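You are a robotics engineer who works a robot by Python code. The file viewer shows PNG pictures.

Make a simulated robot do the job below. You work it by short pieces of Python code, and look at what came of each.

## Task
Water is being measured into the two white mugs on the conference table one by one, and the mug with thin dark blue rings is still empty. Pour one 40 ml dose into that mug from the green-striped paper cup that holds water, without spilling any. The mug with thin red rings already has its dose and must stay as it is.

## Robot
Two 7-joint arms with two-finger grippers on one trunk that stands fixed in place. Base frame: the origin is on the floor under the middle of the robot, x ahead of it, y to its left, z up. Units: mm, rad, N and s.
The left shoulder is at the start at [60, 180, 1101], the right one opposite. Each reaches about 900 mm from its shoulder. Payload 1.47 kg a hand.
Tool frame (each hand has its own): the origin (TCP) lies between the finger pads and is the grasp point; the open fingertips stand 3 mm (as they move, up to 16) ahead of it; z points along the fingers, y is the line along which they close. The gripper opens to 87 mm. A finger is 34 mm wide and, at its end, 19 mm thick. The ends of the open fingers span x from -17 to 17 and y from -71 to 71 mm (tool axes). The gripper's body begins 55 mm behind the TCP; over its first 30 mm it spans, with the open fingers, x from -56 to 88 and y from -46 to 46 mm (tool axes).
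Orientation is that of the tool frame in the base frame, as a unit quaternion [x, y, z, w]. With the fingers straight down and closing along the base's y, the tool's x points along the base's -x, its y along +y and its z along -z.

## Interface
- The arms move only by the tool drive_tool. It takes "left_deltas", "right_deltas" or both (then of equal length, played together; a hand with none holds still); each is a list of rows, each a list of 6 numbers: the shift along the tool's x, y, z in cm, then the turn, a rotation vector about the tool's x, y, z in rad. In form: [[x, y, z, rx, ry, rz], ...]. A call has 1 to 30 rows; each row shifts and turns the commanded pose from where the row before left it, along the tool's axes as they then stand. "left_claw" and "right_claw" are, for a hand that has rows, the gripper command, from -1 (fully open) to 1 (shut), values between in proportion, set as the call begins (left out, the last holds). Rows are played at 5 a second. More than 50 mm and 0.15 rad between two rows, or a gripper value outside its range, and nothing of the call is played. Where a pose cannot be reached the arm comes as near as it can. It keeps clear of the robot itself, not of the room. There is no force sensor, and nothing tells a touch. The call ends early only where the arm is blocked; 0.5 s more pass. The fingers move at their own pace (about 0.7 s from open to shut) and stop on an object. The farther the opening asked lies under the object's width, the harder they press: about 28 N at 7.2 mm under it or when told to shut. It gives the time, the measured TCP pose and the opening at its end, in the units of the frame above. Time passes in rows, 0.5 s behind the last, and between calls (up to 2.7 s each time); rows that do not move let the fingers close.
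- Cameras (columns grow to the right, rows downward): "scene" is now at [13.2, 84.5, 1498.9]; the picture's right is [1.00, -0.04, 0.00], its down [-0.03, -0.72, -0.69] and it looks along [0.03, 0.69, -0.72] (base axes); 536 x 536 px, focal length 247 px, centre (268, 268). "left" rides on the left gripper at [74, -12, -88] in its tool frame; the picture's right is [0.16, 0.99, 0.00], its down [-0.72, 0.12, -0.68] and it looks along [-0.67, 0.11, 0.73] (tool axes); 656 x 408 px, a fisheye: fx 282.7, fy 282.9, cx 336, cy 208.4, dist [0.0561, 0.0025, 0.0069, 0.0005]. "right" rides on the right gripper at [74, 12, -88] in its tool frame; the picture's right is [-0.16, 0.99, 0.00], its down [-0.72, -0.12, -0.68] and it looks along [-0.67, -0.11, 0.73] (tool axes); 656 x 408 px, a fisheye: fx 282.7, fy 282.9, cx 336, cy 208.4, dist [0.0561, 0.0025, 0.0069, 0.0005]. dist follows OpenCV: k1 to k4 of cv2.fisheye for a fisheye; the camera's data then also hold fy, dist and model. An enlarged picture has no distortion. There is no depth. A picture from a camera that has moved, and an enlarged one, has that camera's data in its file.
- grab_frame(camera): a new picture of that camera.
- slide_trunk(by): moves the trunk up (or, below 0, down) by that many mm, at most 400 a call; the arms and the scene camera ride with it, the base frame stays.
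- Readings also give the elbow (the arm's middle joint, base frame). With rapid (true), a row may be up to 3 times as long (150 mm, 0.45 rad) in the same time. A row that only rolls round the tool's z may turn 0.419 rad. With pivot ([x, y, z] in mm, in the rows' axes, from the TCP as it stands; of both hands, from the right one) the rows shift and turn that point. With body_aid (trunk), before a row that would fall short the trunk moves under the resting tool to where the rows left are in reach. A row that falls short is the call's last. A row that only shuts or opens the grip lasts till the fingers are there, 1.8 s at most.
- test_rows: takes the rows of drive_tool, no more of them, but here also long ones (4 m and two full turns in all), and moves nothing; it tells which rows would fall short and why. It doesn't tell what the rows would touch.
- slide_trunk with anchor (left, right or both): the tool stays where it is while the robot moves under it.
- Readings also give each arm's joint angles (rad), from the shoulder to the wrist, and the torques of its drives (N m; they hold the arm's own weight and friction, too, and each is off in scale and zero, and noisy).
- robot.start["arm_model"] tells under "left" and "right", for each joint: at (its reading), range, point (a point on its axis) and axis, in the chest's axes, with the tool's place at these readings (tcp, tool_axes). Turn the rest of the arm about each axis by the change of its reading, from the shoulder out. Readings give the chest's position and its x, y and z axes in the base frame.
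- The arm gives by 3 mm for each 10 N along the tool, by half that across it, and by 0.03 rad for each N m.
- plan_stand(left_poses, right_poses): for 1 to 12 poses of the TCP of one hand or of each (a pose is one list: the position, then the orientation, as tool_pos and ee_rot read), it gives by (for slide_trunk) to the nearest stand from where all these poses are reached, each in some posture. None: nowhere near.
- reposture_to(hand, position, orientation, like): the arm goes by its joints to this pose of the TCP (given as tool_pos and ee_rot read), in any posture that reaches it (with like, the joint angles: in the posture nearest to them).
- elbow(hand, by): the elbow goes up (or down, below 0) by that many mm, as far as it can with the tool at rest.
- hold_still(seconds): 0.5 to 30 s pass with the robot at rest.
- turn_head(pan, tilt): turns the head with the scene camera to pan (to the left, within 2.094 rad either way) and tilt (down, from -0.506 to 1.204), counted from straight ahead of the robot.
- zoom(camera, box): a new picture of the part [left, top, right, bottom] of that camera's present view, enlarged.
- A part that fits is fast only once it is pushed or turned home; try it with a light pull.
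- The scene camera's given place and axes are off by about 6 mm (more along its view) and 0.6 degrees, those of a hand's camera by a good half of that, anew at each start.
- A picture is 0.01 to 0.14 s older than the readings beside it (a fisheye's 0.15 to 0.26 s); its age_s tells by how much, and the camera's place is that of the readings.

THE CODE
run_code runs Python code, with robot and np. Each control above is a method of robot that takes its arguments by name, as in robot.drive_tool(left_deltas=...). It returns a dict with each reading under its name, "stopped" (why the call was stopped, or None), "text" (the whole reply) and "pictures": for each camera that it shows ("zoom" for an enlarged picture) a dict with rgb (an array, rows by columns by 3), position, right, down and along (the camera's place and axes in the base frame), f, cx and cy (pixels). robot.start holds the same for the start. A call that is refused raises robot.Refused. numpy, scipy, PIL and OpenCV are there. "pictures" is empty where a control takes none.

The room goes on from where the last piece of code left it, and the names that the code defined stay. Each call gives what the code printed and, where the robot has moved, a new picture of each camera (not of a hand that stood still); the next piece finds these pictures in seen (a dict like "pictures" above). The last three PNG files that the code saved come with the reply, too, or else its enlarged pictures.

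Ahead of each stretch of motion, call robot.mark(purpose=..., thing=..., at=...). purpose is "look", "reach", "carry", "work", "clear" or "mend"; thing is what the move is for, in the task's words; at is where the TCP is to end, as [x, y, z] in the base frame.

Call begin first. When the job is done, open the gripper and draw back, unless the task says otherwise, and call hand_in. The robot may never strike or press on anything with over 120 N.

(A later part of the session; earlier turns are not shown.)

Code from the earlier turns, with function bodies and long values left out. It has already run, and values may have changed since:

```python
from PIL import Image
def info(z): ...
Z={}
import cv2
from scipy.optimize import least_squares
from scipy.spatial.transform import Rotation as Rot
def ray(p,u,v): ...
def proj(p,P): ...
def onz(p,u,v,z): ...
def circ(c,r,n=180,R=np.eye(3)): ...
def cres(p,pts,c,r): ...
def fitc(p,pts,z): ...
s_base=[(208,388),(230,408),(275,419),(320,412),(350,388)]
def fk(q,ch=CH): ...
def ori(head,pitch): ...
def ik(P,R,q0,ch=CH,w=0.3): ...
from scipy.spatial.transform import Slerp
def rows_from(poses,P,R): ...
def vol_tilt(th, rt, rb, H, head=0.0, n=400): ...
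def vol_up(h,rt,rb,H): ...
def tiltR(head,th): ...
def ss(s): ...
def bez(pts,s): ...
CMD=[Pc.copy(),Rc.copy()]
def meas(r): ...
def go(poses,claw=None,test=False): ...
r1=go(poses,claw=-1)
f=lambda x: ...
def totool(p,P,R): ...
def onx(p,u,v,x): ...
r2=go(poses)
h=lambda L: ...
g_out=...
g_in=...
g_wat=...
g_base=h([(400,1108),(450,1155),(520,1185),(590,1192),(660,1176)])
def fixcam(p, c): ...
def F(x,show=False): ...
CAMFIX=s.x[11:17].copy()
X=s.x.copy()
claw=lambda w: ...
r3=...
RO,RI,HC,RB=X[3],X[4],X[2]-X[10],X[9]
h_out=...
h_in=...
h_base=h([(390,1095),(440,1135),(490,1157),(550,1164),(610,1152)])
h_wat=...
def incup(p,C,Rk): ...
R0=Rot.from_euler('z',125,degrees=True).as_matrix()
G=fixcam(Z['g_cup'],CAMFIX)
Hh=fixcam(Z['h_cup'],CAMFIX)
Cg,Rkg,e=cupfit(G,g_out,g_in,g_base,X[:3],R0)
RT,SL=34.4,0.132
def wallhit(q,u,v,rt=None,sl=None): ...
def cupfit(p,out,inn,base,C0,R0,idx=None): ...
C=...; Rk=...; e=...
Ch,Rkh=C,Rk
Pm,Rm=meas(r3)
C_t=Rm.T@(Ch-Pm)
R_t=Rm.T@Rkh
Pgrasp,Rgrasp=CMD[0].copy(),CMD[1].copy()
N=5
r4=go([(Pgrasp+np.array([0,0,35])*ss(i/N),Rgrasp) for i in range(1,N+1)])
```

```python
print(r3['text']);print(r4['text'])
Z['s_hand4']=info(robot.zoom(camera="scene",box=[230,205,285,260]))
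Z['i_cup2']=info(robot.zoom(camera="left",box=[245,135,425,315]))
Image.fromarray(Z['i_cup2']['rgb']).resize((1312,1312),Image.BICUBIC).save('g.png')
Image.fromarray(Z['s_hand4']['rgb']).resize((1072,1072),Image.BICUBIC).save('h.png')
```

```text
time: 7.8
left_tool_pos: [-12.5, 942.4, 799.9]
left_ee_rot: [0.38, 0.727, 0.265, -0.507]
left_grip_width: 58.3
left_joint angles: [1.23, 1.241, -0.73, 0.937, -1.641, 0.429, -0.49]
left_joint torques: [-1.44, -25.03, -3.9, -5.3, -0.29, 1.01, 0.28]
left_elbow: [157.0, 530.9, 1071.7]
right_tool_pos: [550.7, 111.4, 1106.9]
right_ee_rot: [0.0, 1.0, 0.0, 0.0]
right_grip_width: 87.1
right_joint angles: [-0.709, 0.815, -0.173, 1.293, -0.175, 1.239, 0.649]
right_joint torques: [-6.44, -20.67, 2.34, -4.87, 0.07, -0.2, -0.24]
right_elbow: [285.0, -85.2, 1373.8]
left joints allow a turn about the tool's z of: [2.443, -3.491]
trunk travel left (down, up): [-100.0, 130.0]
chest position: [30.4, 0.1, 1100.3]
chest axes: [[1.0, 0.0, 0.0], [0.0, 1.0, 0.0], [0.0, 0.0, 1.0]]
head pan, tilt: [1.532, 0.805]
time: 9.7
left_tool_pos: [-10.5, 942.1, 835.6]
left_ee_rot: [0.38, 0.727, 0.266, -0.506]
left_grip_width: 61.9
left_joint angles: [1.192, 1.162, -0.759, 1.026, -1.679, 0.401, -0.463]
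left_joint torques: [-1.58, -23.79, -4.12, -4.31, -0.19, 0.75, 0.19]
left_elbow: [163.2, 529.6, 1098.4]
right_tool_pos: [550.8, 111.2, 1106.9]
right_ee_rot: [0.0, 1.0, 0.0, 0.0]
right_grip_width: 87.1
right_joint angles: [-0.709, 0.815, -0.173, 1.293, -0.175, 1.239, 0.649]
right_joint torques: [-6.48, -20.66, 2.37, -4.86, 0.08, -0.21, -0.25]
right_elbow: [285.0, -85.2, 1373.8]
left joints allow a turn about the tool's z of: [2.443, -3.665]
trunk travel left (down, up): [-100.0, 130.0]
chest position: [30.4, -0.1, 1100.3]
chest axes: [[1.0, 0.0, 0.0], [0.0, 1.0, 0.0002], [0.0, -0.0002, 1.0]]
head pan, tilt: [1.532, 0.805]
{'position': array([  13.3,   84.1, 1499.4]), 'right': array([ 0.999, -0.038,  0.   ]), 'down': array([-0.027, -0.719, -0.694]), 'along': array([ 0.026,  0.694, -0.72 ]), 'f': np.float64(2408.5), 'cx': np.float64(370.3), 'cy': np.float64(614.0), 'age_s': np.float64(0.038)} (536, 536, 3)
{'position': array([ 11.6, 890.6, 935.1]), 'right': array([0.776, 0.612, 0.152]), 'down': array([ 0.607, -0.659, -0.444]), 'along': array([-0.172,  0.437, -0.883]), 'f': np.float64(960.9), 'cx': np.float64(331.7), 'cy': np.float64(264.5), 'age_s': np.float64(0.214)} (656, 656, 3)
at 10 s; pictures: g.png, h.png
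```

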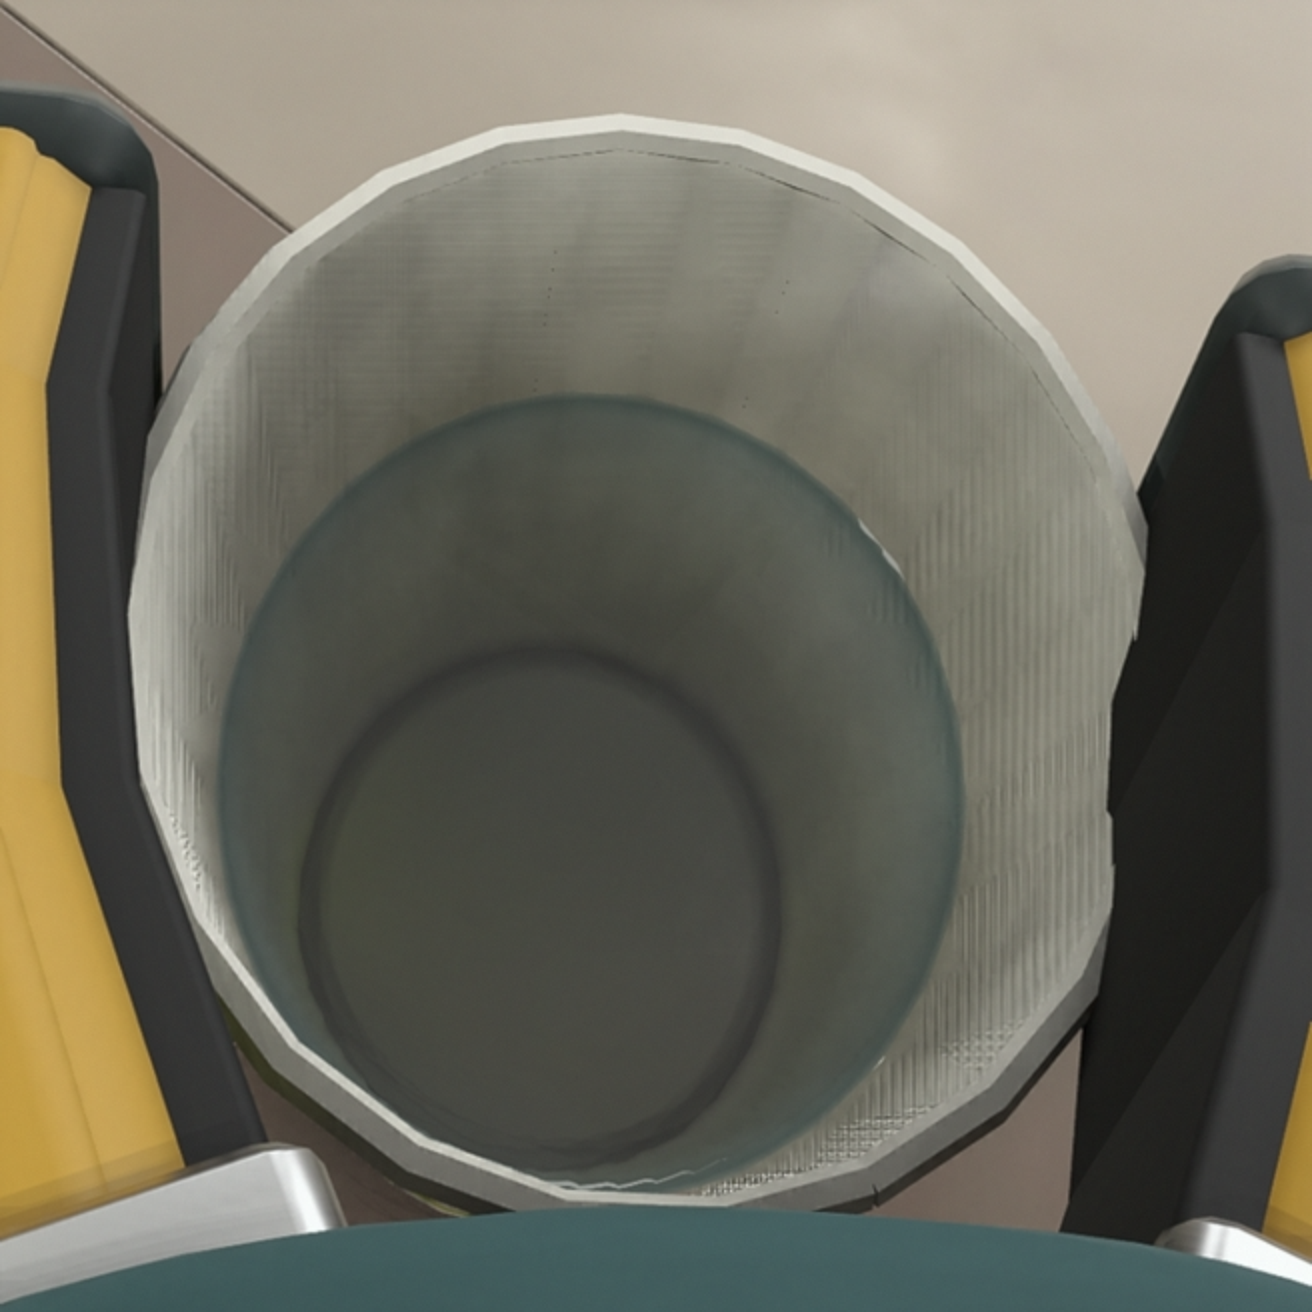

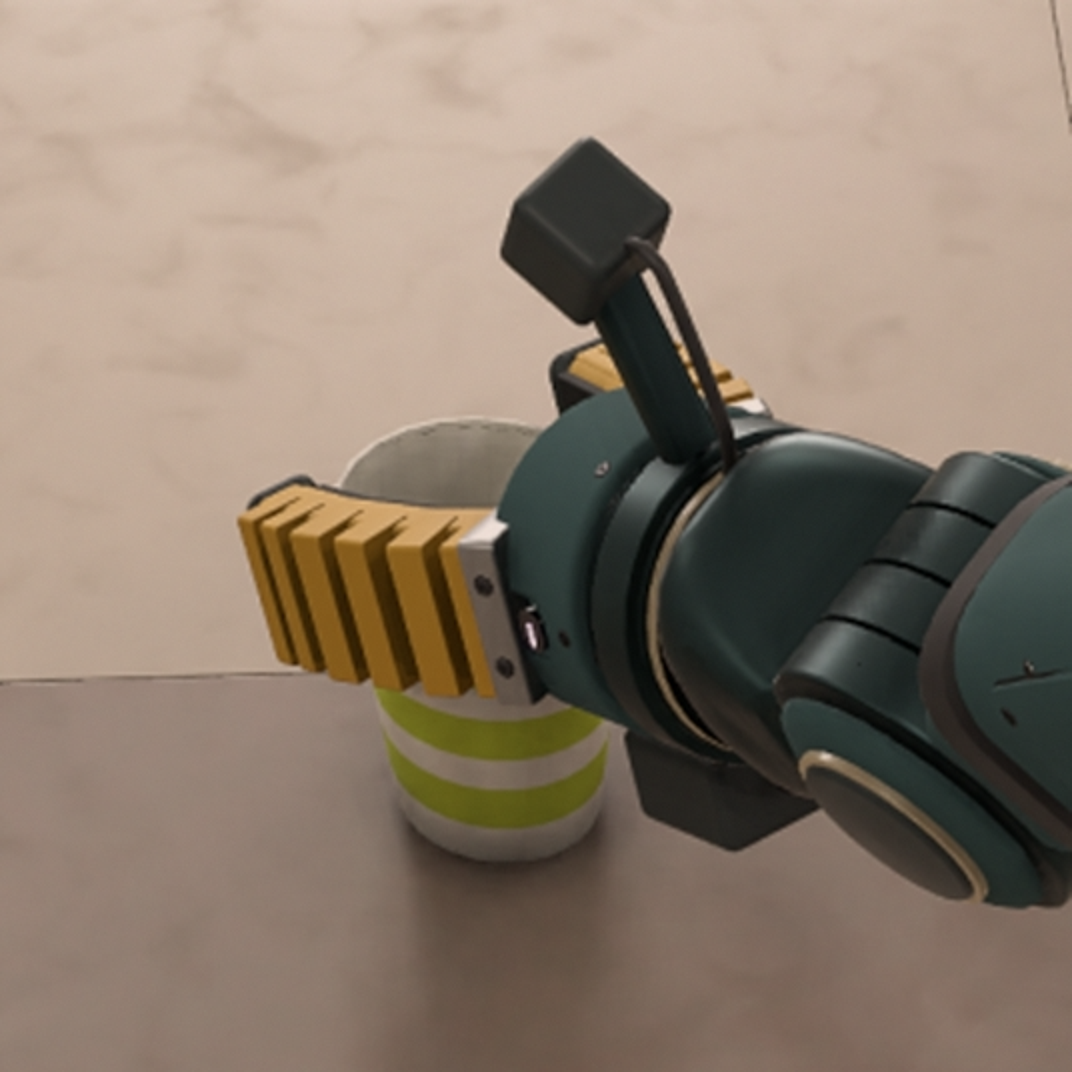

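```python
I=fixcam(Z['i_cup2'],CAMFIX)
idx=[0,1,2,3,10,13,14,15,21,22,23]
o=h([(621,114),(741,129),(854,173),(959,240),(990,1088),(556,1203),(412,1145),(290,1054),(279,241),(384,171),(502,127)])
i_=h([(621,129),(737,145),(846,186),(947,251),(978,1075),(565,1190),(424,1133),(301,1044),(290,255),(392,185),(504,142)])
C,Rk,k,e=cupfit(I,o,i_,None,X[:3],R0,idx);print(C,Rk[:,2],k,e,'base',C-Rk[:,2]*HC)
i_wat=h([(219,780),(250,630),(330,505),(450,422),(585,393),(720,420),(850,510),(935,650),(964,800),(945,940),(880,1070),(780,1150)])
q=incup(I,C,Rk);pts=np.array([wallhit(q,*uv) for uv in i_wat]);print('  az',np.round(np.degrees(np.arctan2(pts[:,1],pts[:,0]))));print('  z',np.round((pts@Rk.T)[:,2],1))
sb=h([(400,800),(430,840),(500,861),(570,846),(602,810)])
print(fitc(Z['s_hand4'],sb,751),fitc(Z['s_cup'],s_base,751))
Pm,Rm=meas(r4);It=totool(I,Pm,Rm);print('cup in tool',Rm.T@(C-Pm))
for uv in h([(142,192),(108,390),(140,780),(268,1140),(1237,335),(1269,520),(1270,890),(1183,1228)]):print(onx(It,*uv,15))
```

```text
[ -6.855 941.003 828.193] [ 0.036 -0.011  0.999] [0.899 0.169] 1.4383404203907533 base [ -9.77  941.912 748.016]
  az [  93.   71.   49.   27.    6.  -16.  -40.  -66.  -90. -113. -137. -159.]
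  z [-45.5 -39.3 -34.3 -31.  -29.1 -29.  -30.2 -32.3 -33.1 -31.6 -24.9 -14.6]
(array([ -9.727, 950.313,  24.412]), np.float64(0.5165551581923538)) (array([-23.72 , 958.161,  26.452]), np.float64(0.3578896086188159))
cup in tool [-7.985  2.355 -0.227]
[ 15.    -29.474   1.569]
[ 15.    -27.706 -14.688]
[ 15.    -21.598 -37.225]
[ 15.    -14.432 -51.621]
[15.    31.488  3.225]
[ 15.     29.708 -12.635]
[ 15.     24.251 -36.274]
[ 15.     17.451 -51.682]
at 10 s; pictures: none, as the robot has not moved
```

```python
r=robot.hold_still(seconds=0.5);print(r['time'],r['left_grip_width'],r['left_tool_pos'],r['left_joint torques'])
print(r1['left_joint torques'],r2['left_joint torques'])
Z['i_cup3']=info(robot.zoom(camera="left",box=[150,110,510,330]))
Z['s_hand5']=info(robot.zoom(camera="scene",box=[238,222,270,254]))
```

```text
10.9 59.0 [-10.3, 941.8, 835.3] [-1.58, -23.34, -3.71, -4.6, -0.06, 0.73, 0.1]
[-2.35, -23.05, -4.78, -4.16, -0.06, 0.99, 0.25] [-1.48, -24.87, -4.54, -5.66, -0.21, 0.9, 0.19]
{'position': array([ 11.6, 890.5, 934.9]), 'right': array([0.775, 0.613, 0.152]), 'down': array([ 0.607, -0.659, -0.444]), 'along': array([-0.172,  0.436, -0.883]), 'f': np.float64(430.1), 'cx': np.float64(341.6), 'cy': np.float64(304.6), 'age_s': np.float64(0.226)} (656, 656, 3)
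{'position': array([  13.2,   84.1, 1499.4]), 'right': array([ 0.999, -0.038,  0.   ]), 'down': array([-0.027, -0.719, -0.694]), 'along': array([ 0.026,  0.694, -0.72 ]), 'f': np.float64(3954.2), 'cx': np.float64(492.0), 'cy': np.float64(748.0), 'age_s': np.float64(0.049)} (536, 536, 3)
at 11 s; pictures: scene, 046_zoom.png, 047_zoom.png
```

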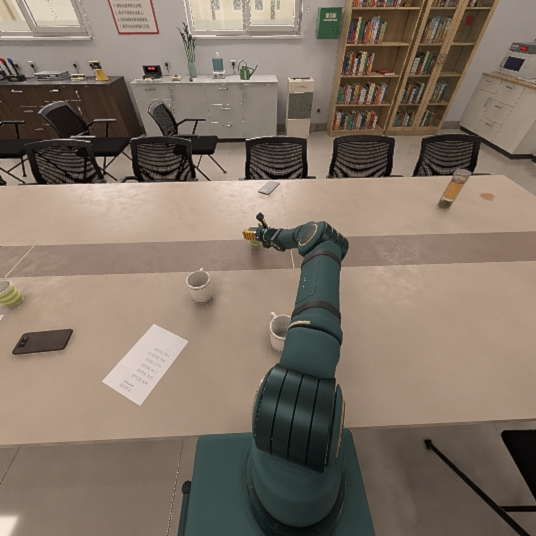

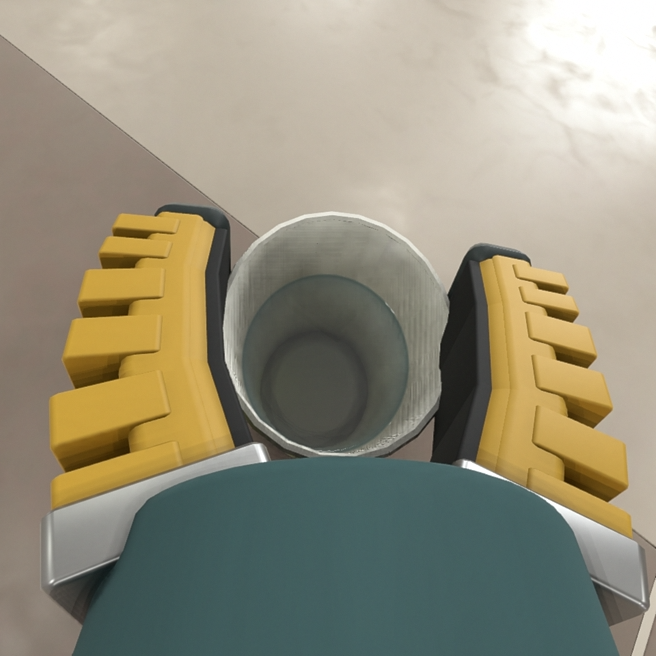

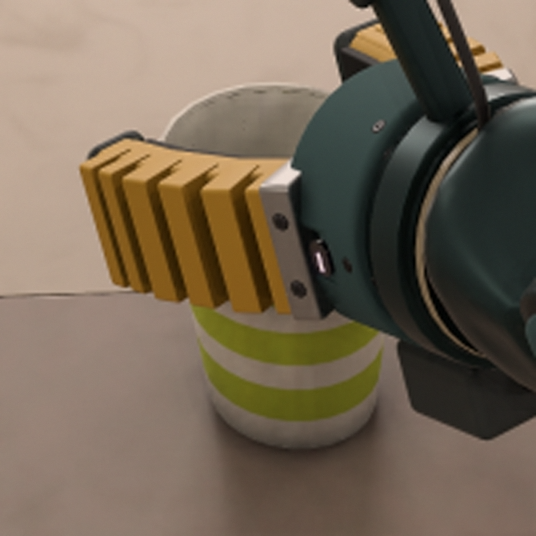

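```python
robot.mark(purpose="mend",thing="green-striped paper cup that holds water",at=CMD[0].tolist())
r=robot.drive_tool(left_deltas=[[0]*6]);print(r['time'],r['left_grip_width'],r['left_tool_pos'],r['left_joint torques'])
r=robot.hold_still(seconds=0.5);print(r['time'],r['left_grip_width'])
```

```text
11.2 59.8 [-10.3, 941.8, 835.2] [-2.12, -23.85, -3.92, -4.45, -0.08, 0.71, 0.15]
11.7 59.8
at 12 s; pictures: scene
```

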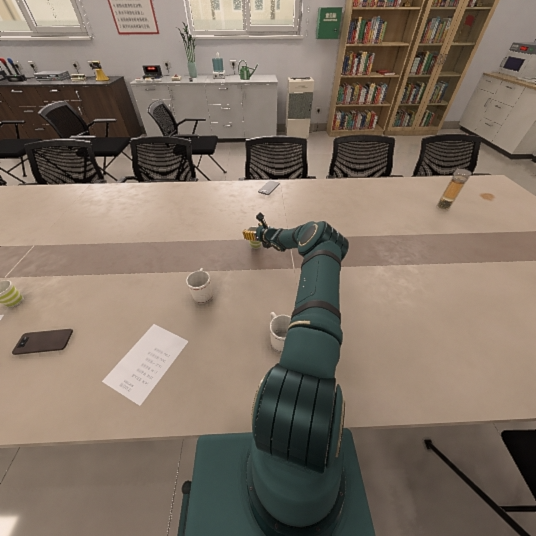

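```python
Z['i_cup4']=info(robot.zoom(camera="left",box=[245,135,425,315]))
a=Z['i_cup2']['rgb'];b=Z['i_cup4']['rgb']
Image.fromarray(np.hstack([a,b])).save('g.png')
```

```text
{'position': array([ 11.6, 890.5, 934.9]), 'right': array([0.776, 0.613, 0.151]), 'down': array([ 0.607, -0.659, -0.444]), 'along': array([-0.172,  0.436, -0.883]), 'f': np.float64(960.9), 'cx': np.float64(331.7), 'cy': np.float64(264.5), 'age_s': np.float64(0.231)} (656, 656, 3)
at 12 s; pictures: g.png
```

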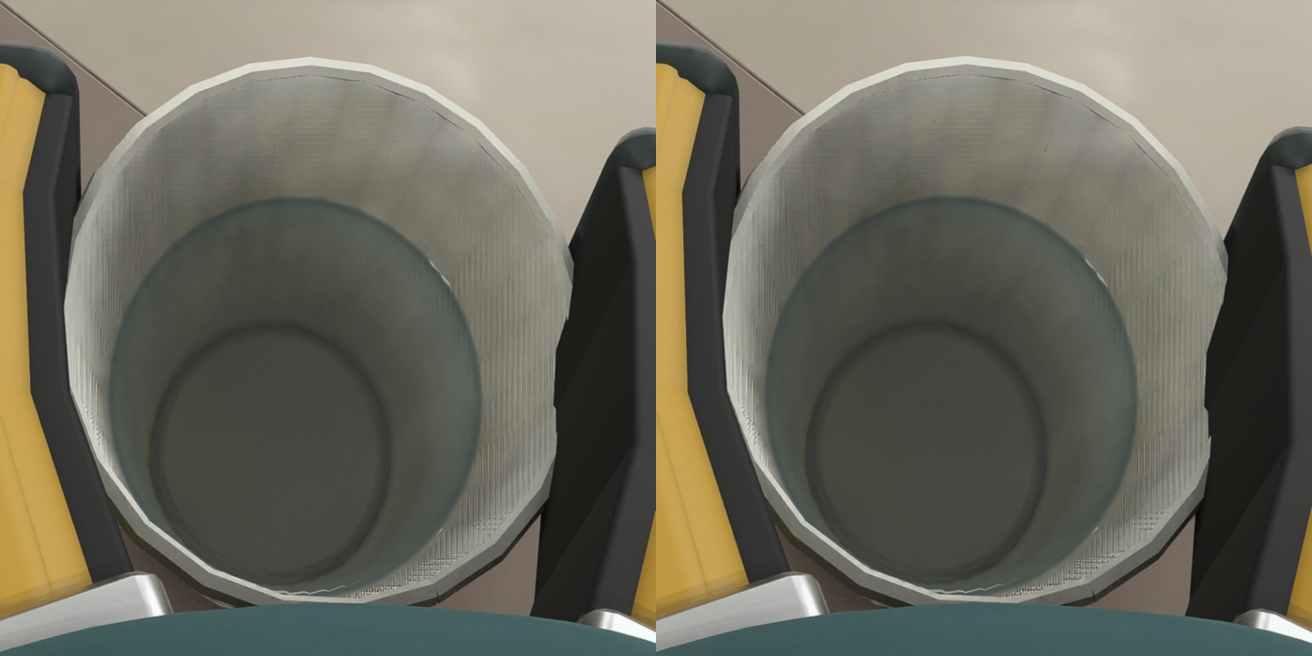

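```python
PHI=27
CUP2=np.array([-7.5,942.0,750.5])
Rg=ori(125,PHI);Pg=CUP2+[0,0,37]-Rg[:,2]*4
print(Pg,'body low point z',[ (Pg+Rg@np.array([-56,0,zz]))[2] for zz in (-55,-85)])
P0_,R0_=CMD[0].copy(),CMD[1].copy()
sl=Slerp([0,1],Rot.from_matrix([R0_,Rg]));N=6
poses=[(P0_,R0_)]*3+[(P0_+(Pg-P0_)*ss(i/N),sl(ss(i/N)).as_matrix()) for i in range(1,N+1)]
go(poses,test=True)
robot.mark(purpose="mend",thing="green-striped paper cup that holds water",at=Pg.tolist())
r5=go(poses,claw=claw(80))
Z['j_cup']=info(robot.zoom(camera="left",box=[205,40,475,310]))
Image.fromarray(Z['j_cup']['rgb']).resize((1312,1312),Image.BICUBIC).save('g.png')
```

```text
[ -5.456 939.081 789.316] body low point z [np.float64(764.3890741300846), np.float64(778.0087891222711)]
rows 9 max mm 10.97118764254997 max rad 0.02941202998731186
every row is in reach
rows 9 max mm 10.97118764254997 max rad 0.02941202998731186
t 14.4 stopped None pos [ -5.2 939.2 790.1] err [0.256 0.119 0.784] rot err deg [ 0.016 -0.217  0.013] grip 81.0 q [1.26, 1.199, -0.635, 0.932, -1.504, 0.368, -0.702]
{'position': array([ 10. , 898.1, 895.2]), 'right': array([0.767, 0.625, 0.144]), 'down': array([ 0.632, -0.7  , -0.333]), 'along': array([-0.107,  0.346, -0.932]), 'f': np.float64(575.2), 'cx': np.float64(316.6), 'cy': np.float64(418.0), 'age_s': np.float64(0.205)} (656, 656, 3)
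at 14 s; pictures: scene, left, g.png
```

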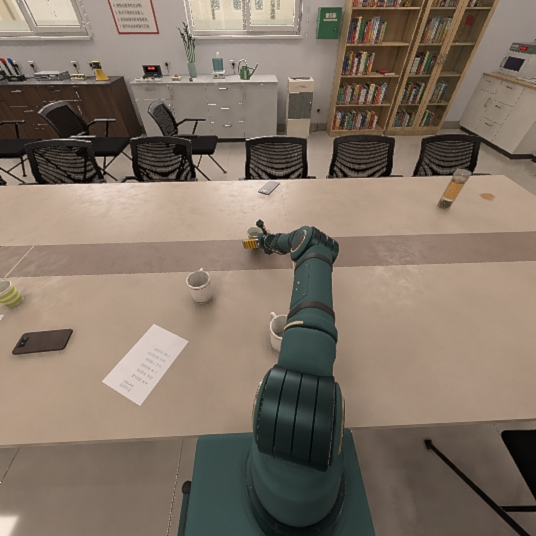

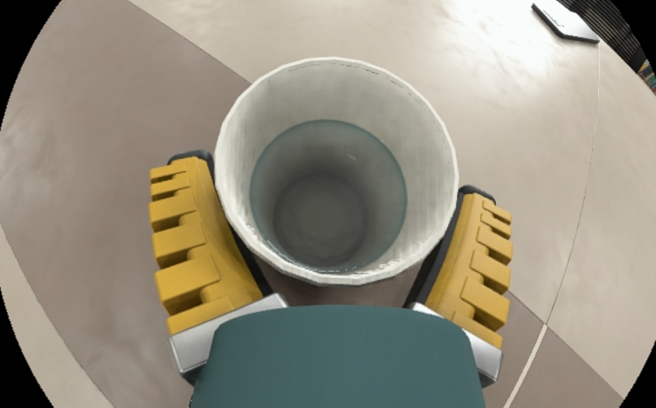

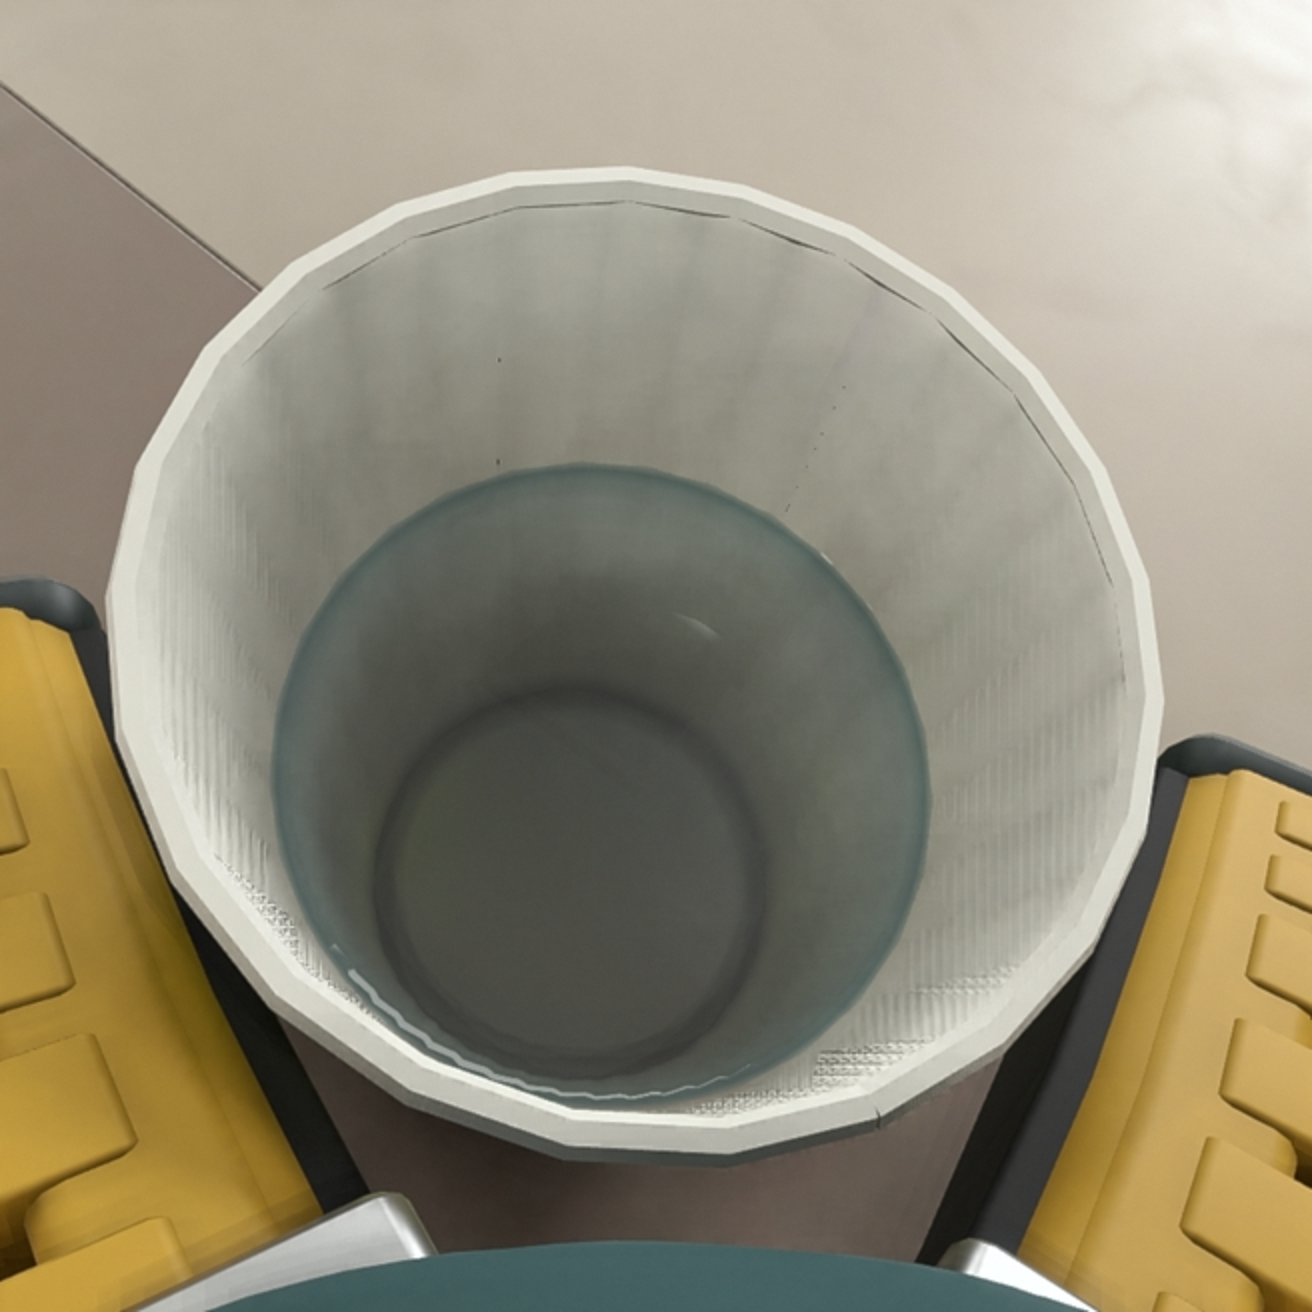

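```python
J=fixcam(Z['j_cup'],CAMFIX)
j_out=h([(627,167),(743,185),(852,225),(953,287),(1037,369),(1103,467),(1146,578),(1163,702),(1146,826),(1092,946),(1002,1050),(879,1119),(728,1153),(564,1146),(411,1090),(280,996),(181,874),(125,738),(111,598),(138,467),(204,349),(291,265),(396,205),(511,173)])
j_in=h([(627,179),(739,197),(845,236),(941,297),(1023,377),(1086,471),(1128,579),(1144,699),(1127,819),(1075,933),(989,1033),(873,1097),(725,1128),(569,1115),(425,1064),(300,974),(205,859),(151,730),(136,597),(160,471),(218,360),(302,277),(403,218),(514,186)])
j_wat=h([(272,770),(295,645),(370,545),(470,485),(590,462),(700,482),(800,537),(880,625),(922,730),(930,810),(905,920),(840,1010),(760,1066),(630,1101)])
Cj,Rkj,k,e=cupfit(J,j_out,j_in,None,X[:3],R0);print(Cj,Rkj[:,2],k,e)
q=incup(J,Cj,Rkj);pts=np.array([wallhit(q,*uv) for uv in j_wat]);print('  az',np.round(np.degrees(np.arctan2(pts[:,1],pts[:,0]))));print('  z',np.round((pts@Rkj.T)[:,2],1))
print(fitc(J,j_wat,Cj[2]-28),fitc(J,j_wat,Cj[2]-27))
Pm,Rm=meas(r5);print('cup in tool',Rm.T@(Cj-Pm))
robot.mark(purpose="reach",thing="green-striped paper cup that holds water",at=CMD[0].tolist())
r6=robot.drive_tool(left_deltas=[[0]*6],left_claw=claw(50));print(r6['time'],r6['left_grip_width'])
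```

```text
[ -7.53  938.6   829.909] [-0.001 -0.013  1.   ] [0.952 0.154] 0.9151939072704849
  az [  97.   75.   53.   31.    9.  -12.  -33.  -55.  -77.  -92. -113. -133. -149. -172.]
  z [-32.4 -30.2 -29.4 -28.7 -28.1 -28.2 -28.6 -29.3 -30.4 -30.8 -31.3 -32.6 -33.9 -34.3]
(array([ -7.699, 938.977,  29.869]), np.float64(0.7849526850277257)) (array([ -7.519, 938.552,  29.548]), np.float64(0.7765307074766739))
cup in tool [ 35.826  -2.123 -17.392]
15.2 54.4
at 16 s; pictures: scene, left
```

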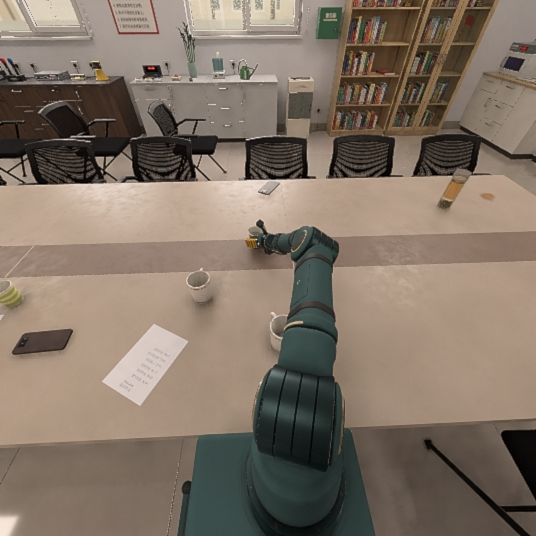

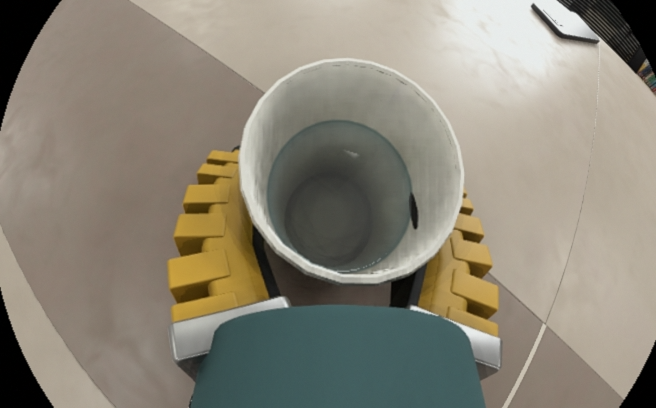

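```python
Z['k_cup']=info(robot.zoom(camera="left",box=[205,40,475,310]))
Image.fromarray(Z['k_cup']['rgb']).resize((1312,1312),Image.BICUBIC).save('g.png')
```

```text
{'position': array([ 10.4, 897.9, 895. ]), 'right': array([0.767, 0.624, 0.146]), 'down': array([ 0.632, -0.7  , -0.333]), 'along': array([-0.106,  0.347, -0.932]), 'f': np.float64(575.2), 'cx': np.float64(316.6), 'cy': np.float64(418.0), 'age_s': np.float64(0.209)} (656, 656, 3)
at 16 s; pictures: g.png
```

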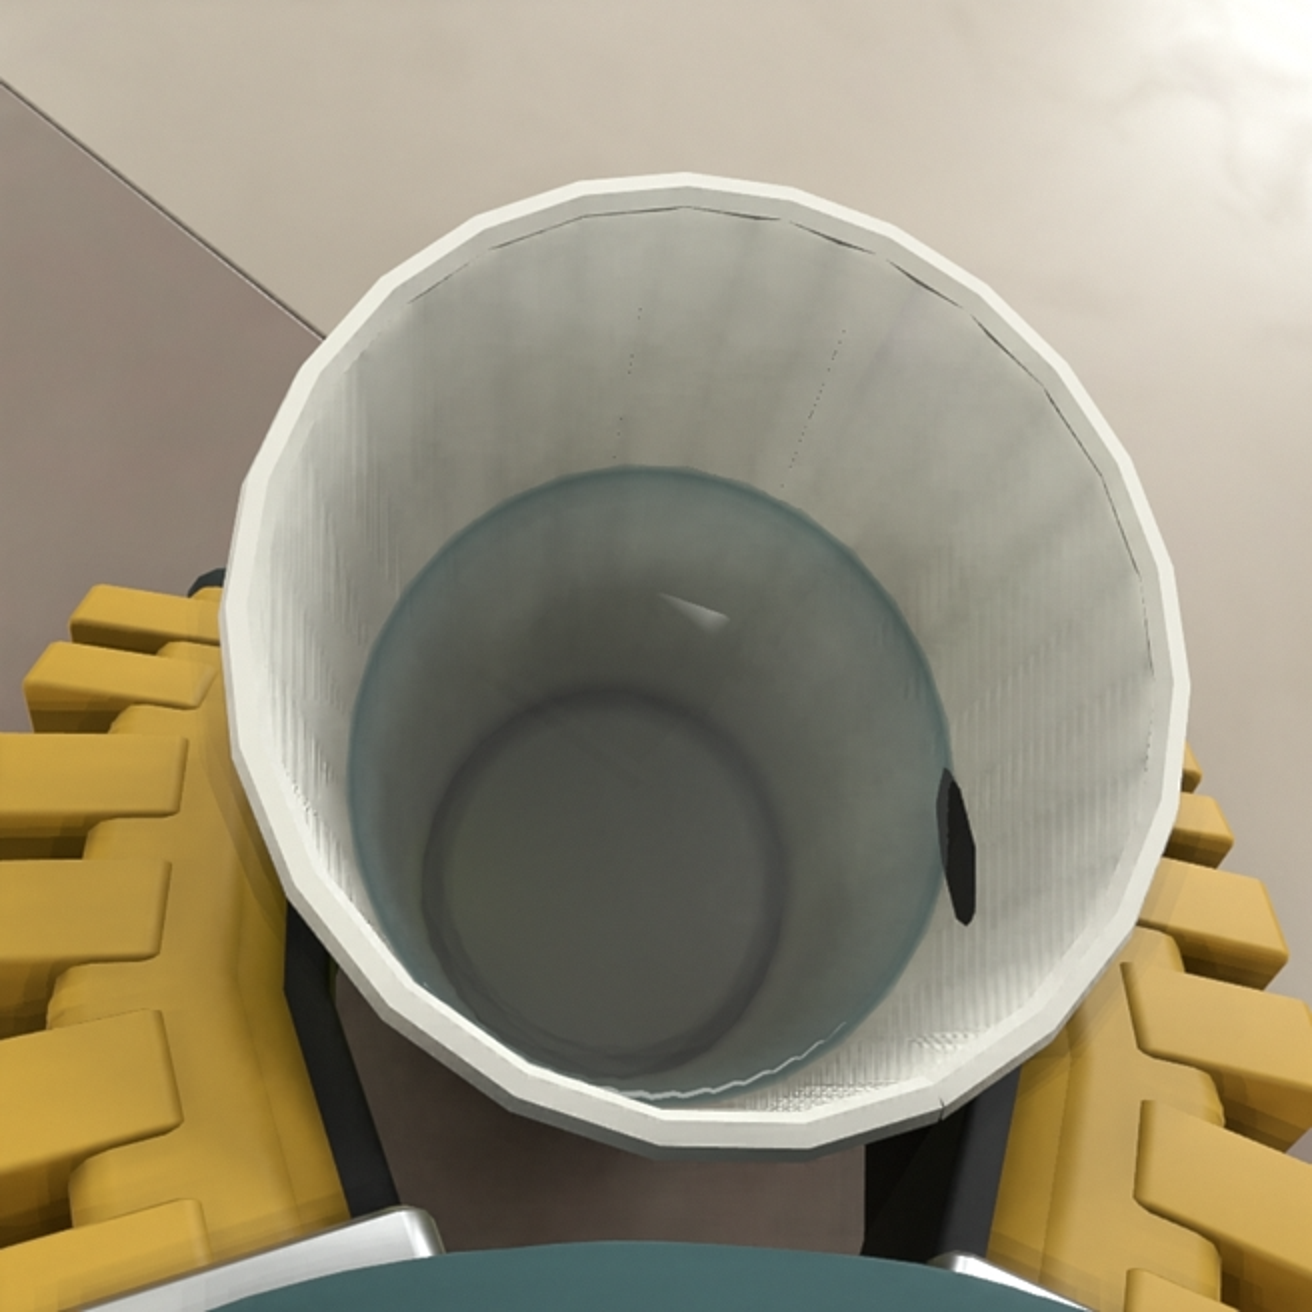

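```python
K=fixcam(Z['k_cup'],CAMFIX)
k_out=h([(686,173),(793,187),(893,224),(983,282),(1060,361),(1123,458),(1170,567),(1189,690),(1175,815),(1130,935),(1054,1040),(944,1112),(807,1148),(657,1145),(514,1094),(389,1004),(297,887),(240,753),(224,615),(243,484),(305,365),(381,277),(474,216),(578,182)])
k_in=h([(686,185),(789,199),(886,235),(973,292),(1047,369),(1108,463),(1153,568),(1172,687),(1158,808),(1114,922),(1042,1023),(937,1090),(804,1122),(661,1116),(527,1068),(408,982),(318,871),(263,744),(247,614),(263,487),(318,376),(391,289),(481,229),(581,195)])
k_wat=h([(349,760),(375,640),(440,540),(540,482),(645,465),(750,487),(840,545),(910,635),(945,730),(925,925),(860,1020),(780,1075),(680,1102)])
Ck,Rkk,kk,e=cupfit(K,k_out,k_in,None,X[:3],R0);print(Ck,Rkk[:,2],kk,e)
for nm,p,out in (('free2',J,j_out),('held2',K,k_out)):
    pts=np.array([onz(p,u,v,830) for u,v in out]);c=pts.mean(0);d=pts-c
    print(nm,c);print(np.round(np.hypot(d[:,0],d[:,1]),1))
q=incup(K,Ck,Rkk);pts=np.array([wallhit(q,*uv) for uv in k_wat]);print('  az',np.round(np.degrees(np.arctan2(pts[:,1],pts[:,0]))));print('  z',np.round((pts@Rkk.T)[:,2],1))
for nm,p,wat in (('free2',J,j_wat),('held2',K,k_wat)):
    w=np.array([onz(p,u,v,802) for u,v in wat]);c=(Cj if nm=='free2' else Ck);d=(w-c)@R0
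    print(nm,np.round(np.hypot(d[:,0],d[:,1]),1))
```

```text
[ -3.766 941.327 830.055] [-0.001 -0.009  1.   ] [0.883 0.193] 1.1002279950662306
free2 [ -7.476 938.659 830.   ]
[36.5 36.6 36.5 36.2 35.6 35.1 34.7 34.7 35.  35.4 36.  36.2 36.3 36.5 36.2 35.8 35.4 35.  34.8 34.7 34.9 35.3 35.8 36.2]
held2 [ -3.74  941.432 830.   ]
[36.3 36.7 36.4 35.5 34.2 32.9 32.4 32.3 32.6 33.7 35.  35.8 36.2 36.4 36.  35.2 34.2 33.3 32.6 32.4 32.6 33.6 34.7 35.6]
  az [  89.   69.   49.   27.    8.  -12.  -32.  -53.  -72. -110. -133. -151. -171.]
  z [-41.2 -35.3 -30.9 -29.1 -28.1 -28.2 -29.5 -31.5 -33.3 -36.6 -37.2 -36.9 -33. ]
free2 [29.2 29.5 29.7 30.2 30.8 30.8 30.4 29.9 29.4 29.4 29.6 29.7 29.9 30.3]
held2 [27.2 27.4 28.9 30.  30.8 30.7 29.6 28.2 27.3 27.6 28.7 29.7 30.4]
at 16 s; pictures: none, as the robot has not moved
```

```python
Pgrasp,Rgrasp=CMD[0].copy(),CMD[1].copy()
robot.mark(purpose="carry",thing="green-striped paper cup that holds water",at=(CMD[0]+[0,0,14]).tolist())
N=4
r7=go([(Pgrasp+np.array([0,0,14])*ss(i/N),Rgrasp) for i in range(1,N+1)])
Z['m_cup']=info(robot.zoom(camera="left",box=[205,40,475,310]))
Image.fromarray(np.hstack([Z['k_cup']['rgb'],Z['m_cup']['rgb']])).save('g.png')
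```

```text
rows 4 max mm 4.8125 max rad 0.0
t 16.7 stopped None pos [ -4.9 939.1 803.2] err [ 0.556  0.019 -0.116] rot err deg [-0.057 -0.356  0.031] grip 53.4 q [1.243, 1.166, -0.653, 0.976, -1.522, 0.354, -0.682]
{'position': array([ 10.6, 895.5, 910. ]), 'right': array([0.767, 0.625, 0.145]), 'down': array([ 0.632, -0.699, -0.333]), 'along': array([-0.107,  0.347, -0.932]), 'f': np.float64(575.2), 'cx': np.float64(316.6), 'cy': np.float64(418.0), 'age_s': np.float64(0.235)} (656, 656, 3)
at 17 s; pictures: scene, left, g.png
```

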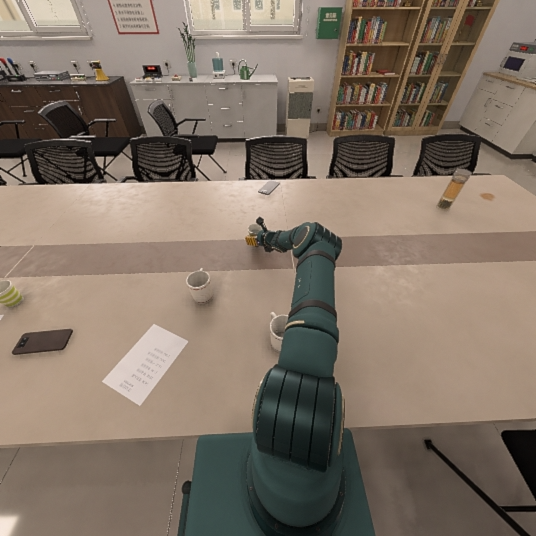

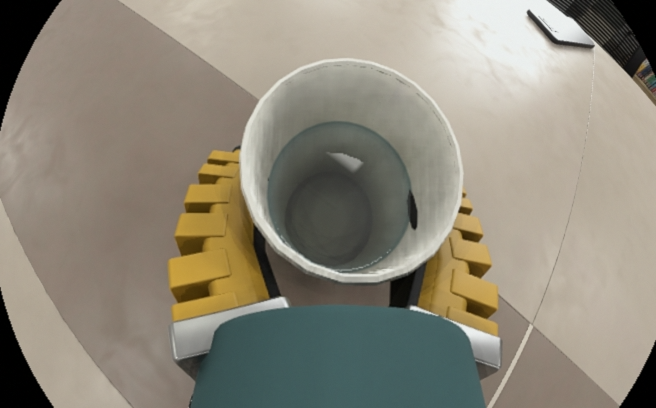

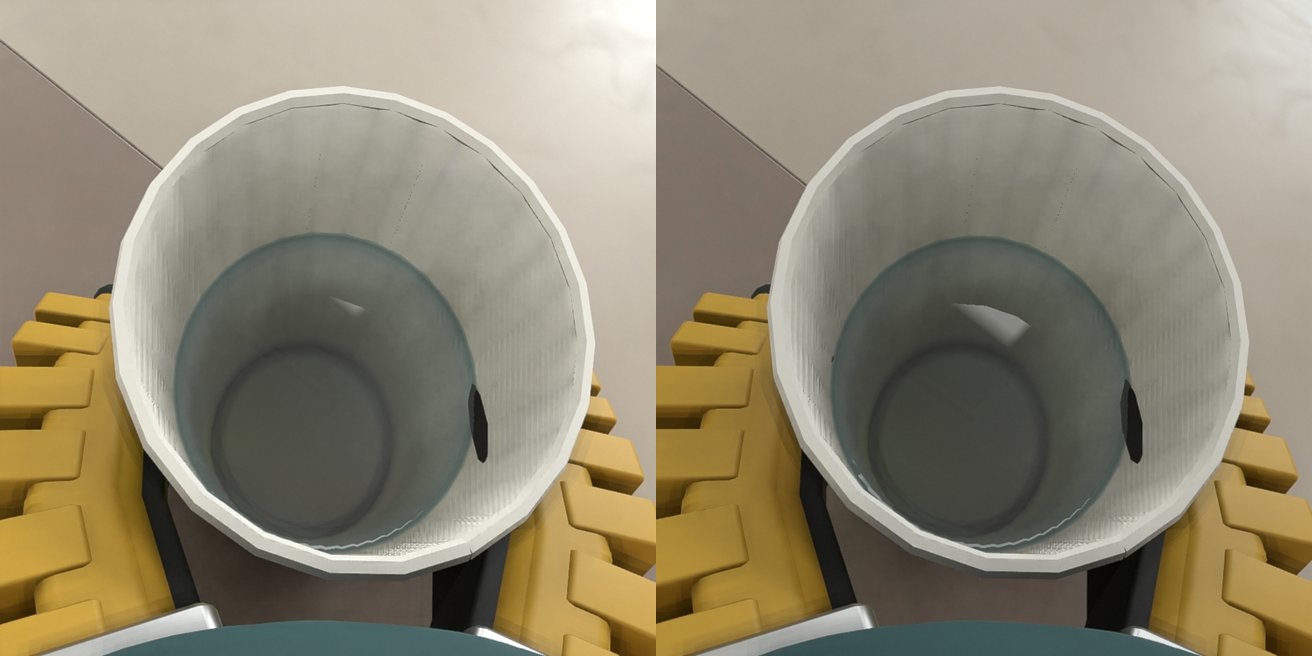

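```python
from scipy.ndimage import map_coordinates,gaussian_filter
qK=incup(K,Ck,Rkk)
TO=np.array([onz(qK,u,v,0) for u,v in k_out]);TI=np.array([onz(qK,u,v,0) for u,v in k_in])
def track(p,C0,Rk0,k0=1.,draw=None,win=(9,5,3)):
    g=gaussian_filter(p['rgb'].astype(float).mean(2),.8);x=np.r_[C0,0,0,0,k0]
    def model(x):
        Rk=Rot.from_rotvec(x[3:6]).as_matrix()@Rk0;q=incup(p,x[:3],Rk);S=np.array([1,x[6],1])
        return proj(q,TO*S),proj(q,TI*S)
    for w in win:
        o,i=model(x);obs=[]
        for j in range(24):
            for t in (.2,.5,.8):
                for kind,V in ((0,o),(1,i)):
                    a,b=V[j],V[(j+1)%24];m=a+(b-a)*t;n=np.array([b[1]-a[1],a[0]-b[0]]);n/=np.linalg.norm(n)
                    if n@(m-V.mean(0))<0:n=-n
                    s=np.arange(-w,w+.01,.25);P=m+s[:,None]*n
                    if P.min()<1 or P.max()>g.shape[0]-2:continue
                    d=np.gradient(map_coordinates(g,[P[:,1]-.5,P[:,0]-.5],order=1))*4
                    d=d if kind else -d
                    a_=np.argmax(d)
                    if d[a_]>3 and 0<a_<len(s)-1:obs.append((kind,j,P[a_]))
        def f(x):
            V=model(x);r=[]
            for kind,j,P in obs:
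                a,b=V[kind][j],V[kind][(j+1)%24];n=np.array([b[1]-a[1],a[0]-b[0]]);r.append((P-a)@n/np.linalg.norm(n))
            return np.r_[r,(x[3:6]@Rk0[:,2])/.05]
        s=least_squares(f,x,x_scale=[1,1,1,.01,.01,.01,.01],loss='cauchy',f_scale=.7);x=s.x
    if draw:
        im=cv2.resize(p['rgb'],None,fx=2,fy=2,interpolation=cv2.INTER_CUBIC)
        for V in model(x):
            for u,v in V:cv2.circle(im,(int(u*2),int(v*2)),3,(255,0,0),-1)
        Image.fromarray(im).save(draw)
    return x[:3],Rot.from_rotvec(x[3:6]).as_matrix()@Rk0,x[6],len(obs),np.median(np.abs(s.fun))
# the hand camera in the tool frame, so that fits are free of the arm's noise
def camtool(p):
    q=dict(p);q.update(LT);return q
Ps,Rs=meas(r7);_l=totool(fixcam(Z['m_cup'],CAMFIX),Ps,Rs)
acc=[totool(fixcam(Z[n],CAMFIX),*meas(rr)) for n,rr in (('g_cup',r2),('j_cup',r5),('h_cup',r3),('p_cup',r1))]
for a in acc+[_l]:print(a['position'],a['along'])
B=Rot.from_matrix([np.stack([a['right'],a['down'],a['along']],1) for a in acc]).mean().as_matrix()
LT=dict(position=np.mean([a['position'] for a in acc],0),right=B[:,0],down=B[:,1],along=B[:,2])
Kt=camtool(Z['k_cup'])
Bk=np.stack([K['right'],K['down'],K['along']],1);Rw2t=B@Bk.T
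Ct=LT['position']+Rw2t@(Ck-K['position']);Rt=Rw2t@Rkk
def show(nm,res):
    C,R,k,n,e=res;print(nm,'rim centre',C,'axis pitch',round(np.degrees(np.arctan2(-R[2,2],R[0,2])),2),'roll',round(np.degrees(np.arcsin(R[1,2])),2),'k',round(k,4),n,round(e,2))
show('manual',(Ct,Rt,1,0,0))
show('k',track(Kt,Ct,Rt));show('m',track(camtool(Z['m_cup']),Ct,Rt))
r=robot.hold_still(seconds=1.5);print(r['time'],r['left_grip_width'],r['left_tool_pos'])
Z['n_cup']=robot.zoom(camera="left",box=[205,40,475,310])['pictures']['zoom']
res=track(camtool(Z['n_cup']),Ct,Rt,draw='g.png');show('n',res)
```

```text
[ 74.554 -11.477 -85.453] [-0.674  0.109  0.731]
[ 74.897 -10.804 -84.218] [-0.675  0.11   0.73 ]
[ 74.531 -11.346 -85.542] [-0.674  0.109  0.731]
[ 73.554 -12.56  -86.984] [-0.673  0.107  0.731]
[ 75.206 -11.865 -87.158] [-0.672  0.109  0.732]
manual rim centre [ 35.847   1.407 -18.412] axis pitch 27.55 roll -0.03 k 1 0 0
k rim centre [ 35.466   1.432 -17.638] axis pitch 27.94 roll -0.7 k 1.0146 121 0.54
m rim centre [ 36.01    1.226 -17.929] axis pitch 26.88 roll -0.94 k 0.9957 124 0.58
18.2 53.4 [-5.1, 939.2, 803.2]
n rim centre [ 36.244   1.179 -18.119] axis pitch 26.54 roll -0.91 k 0.9913 125 0.67
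at 18 s; pictures: scene, g.png
```

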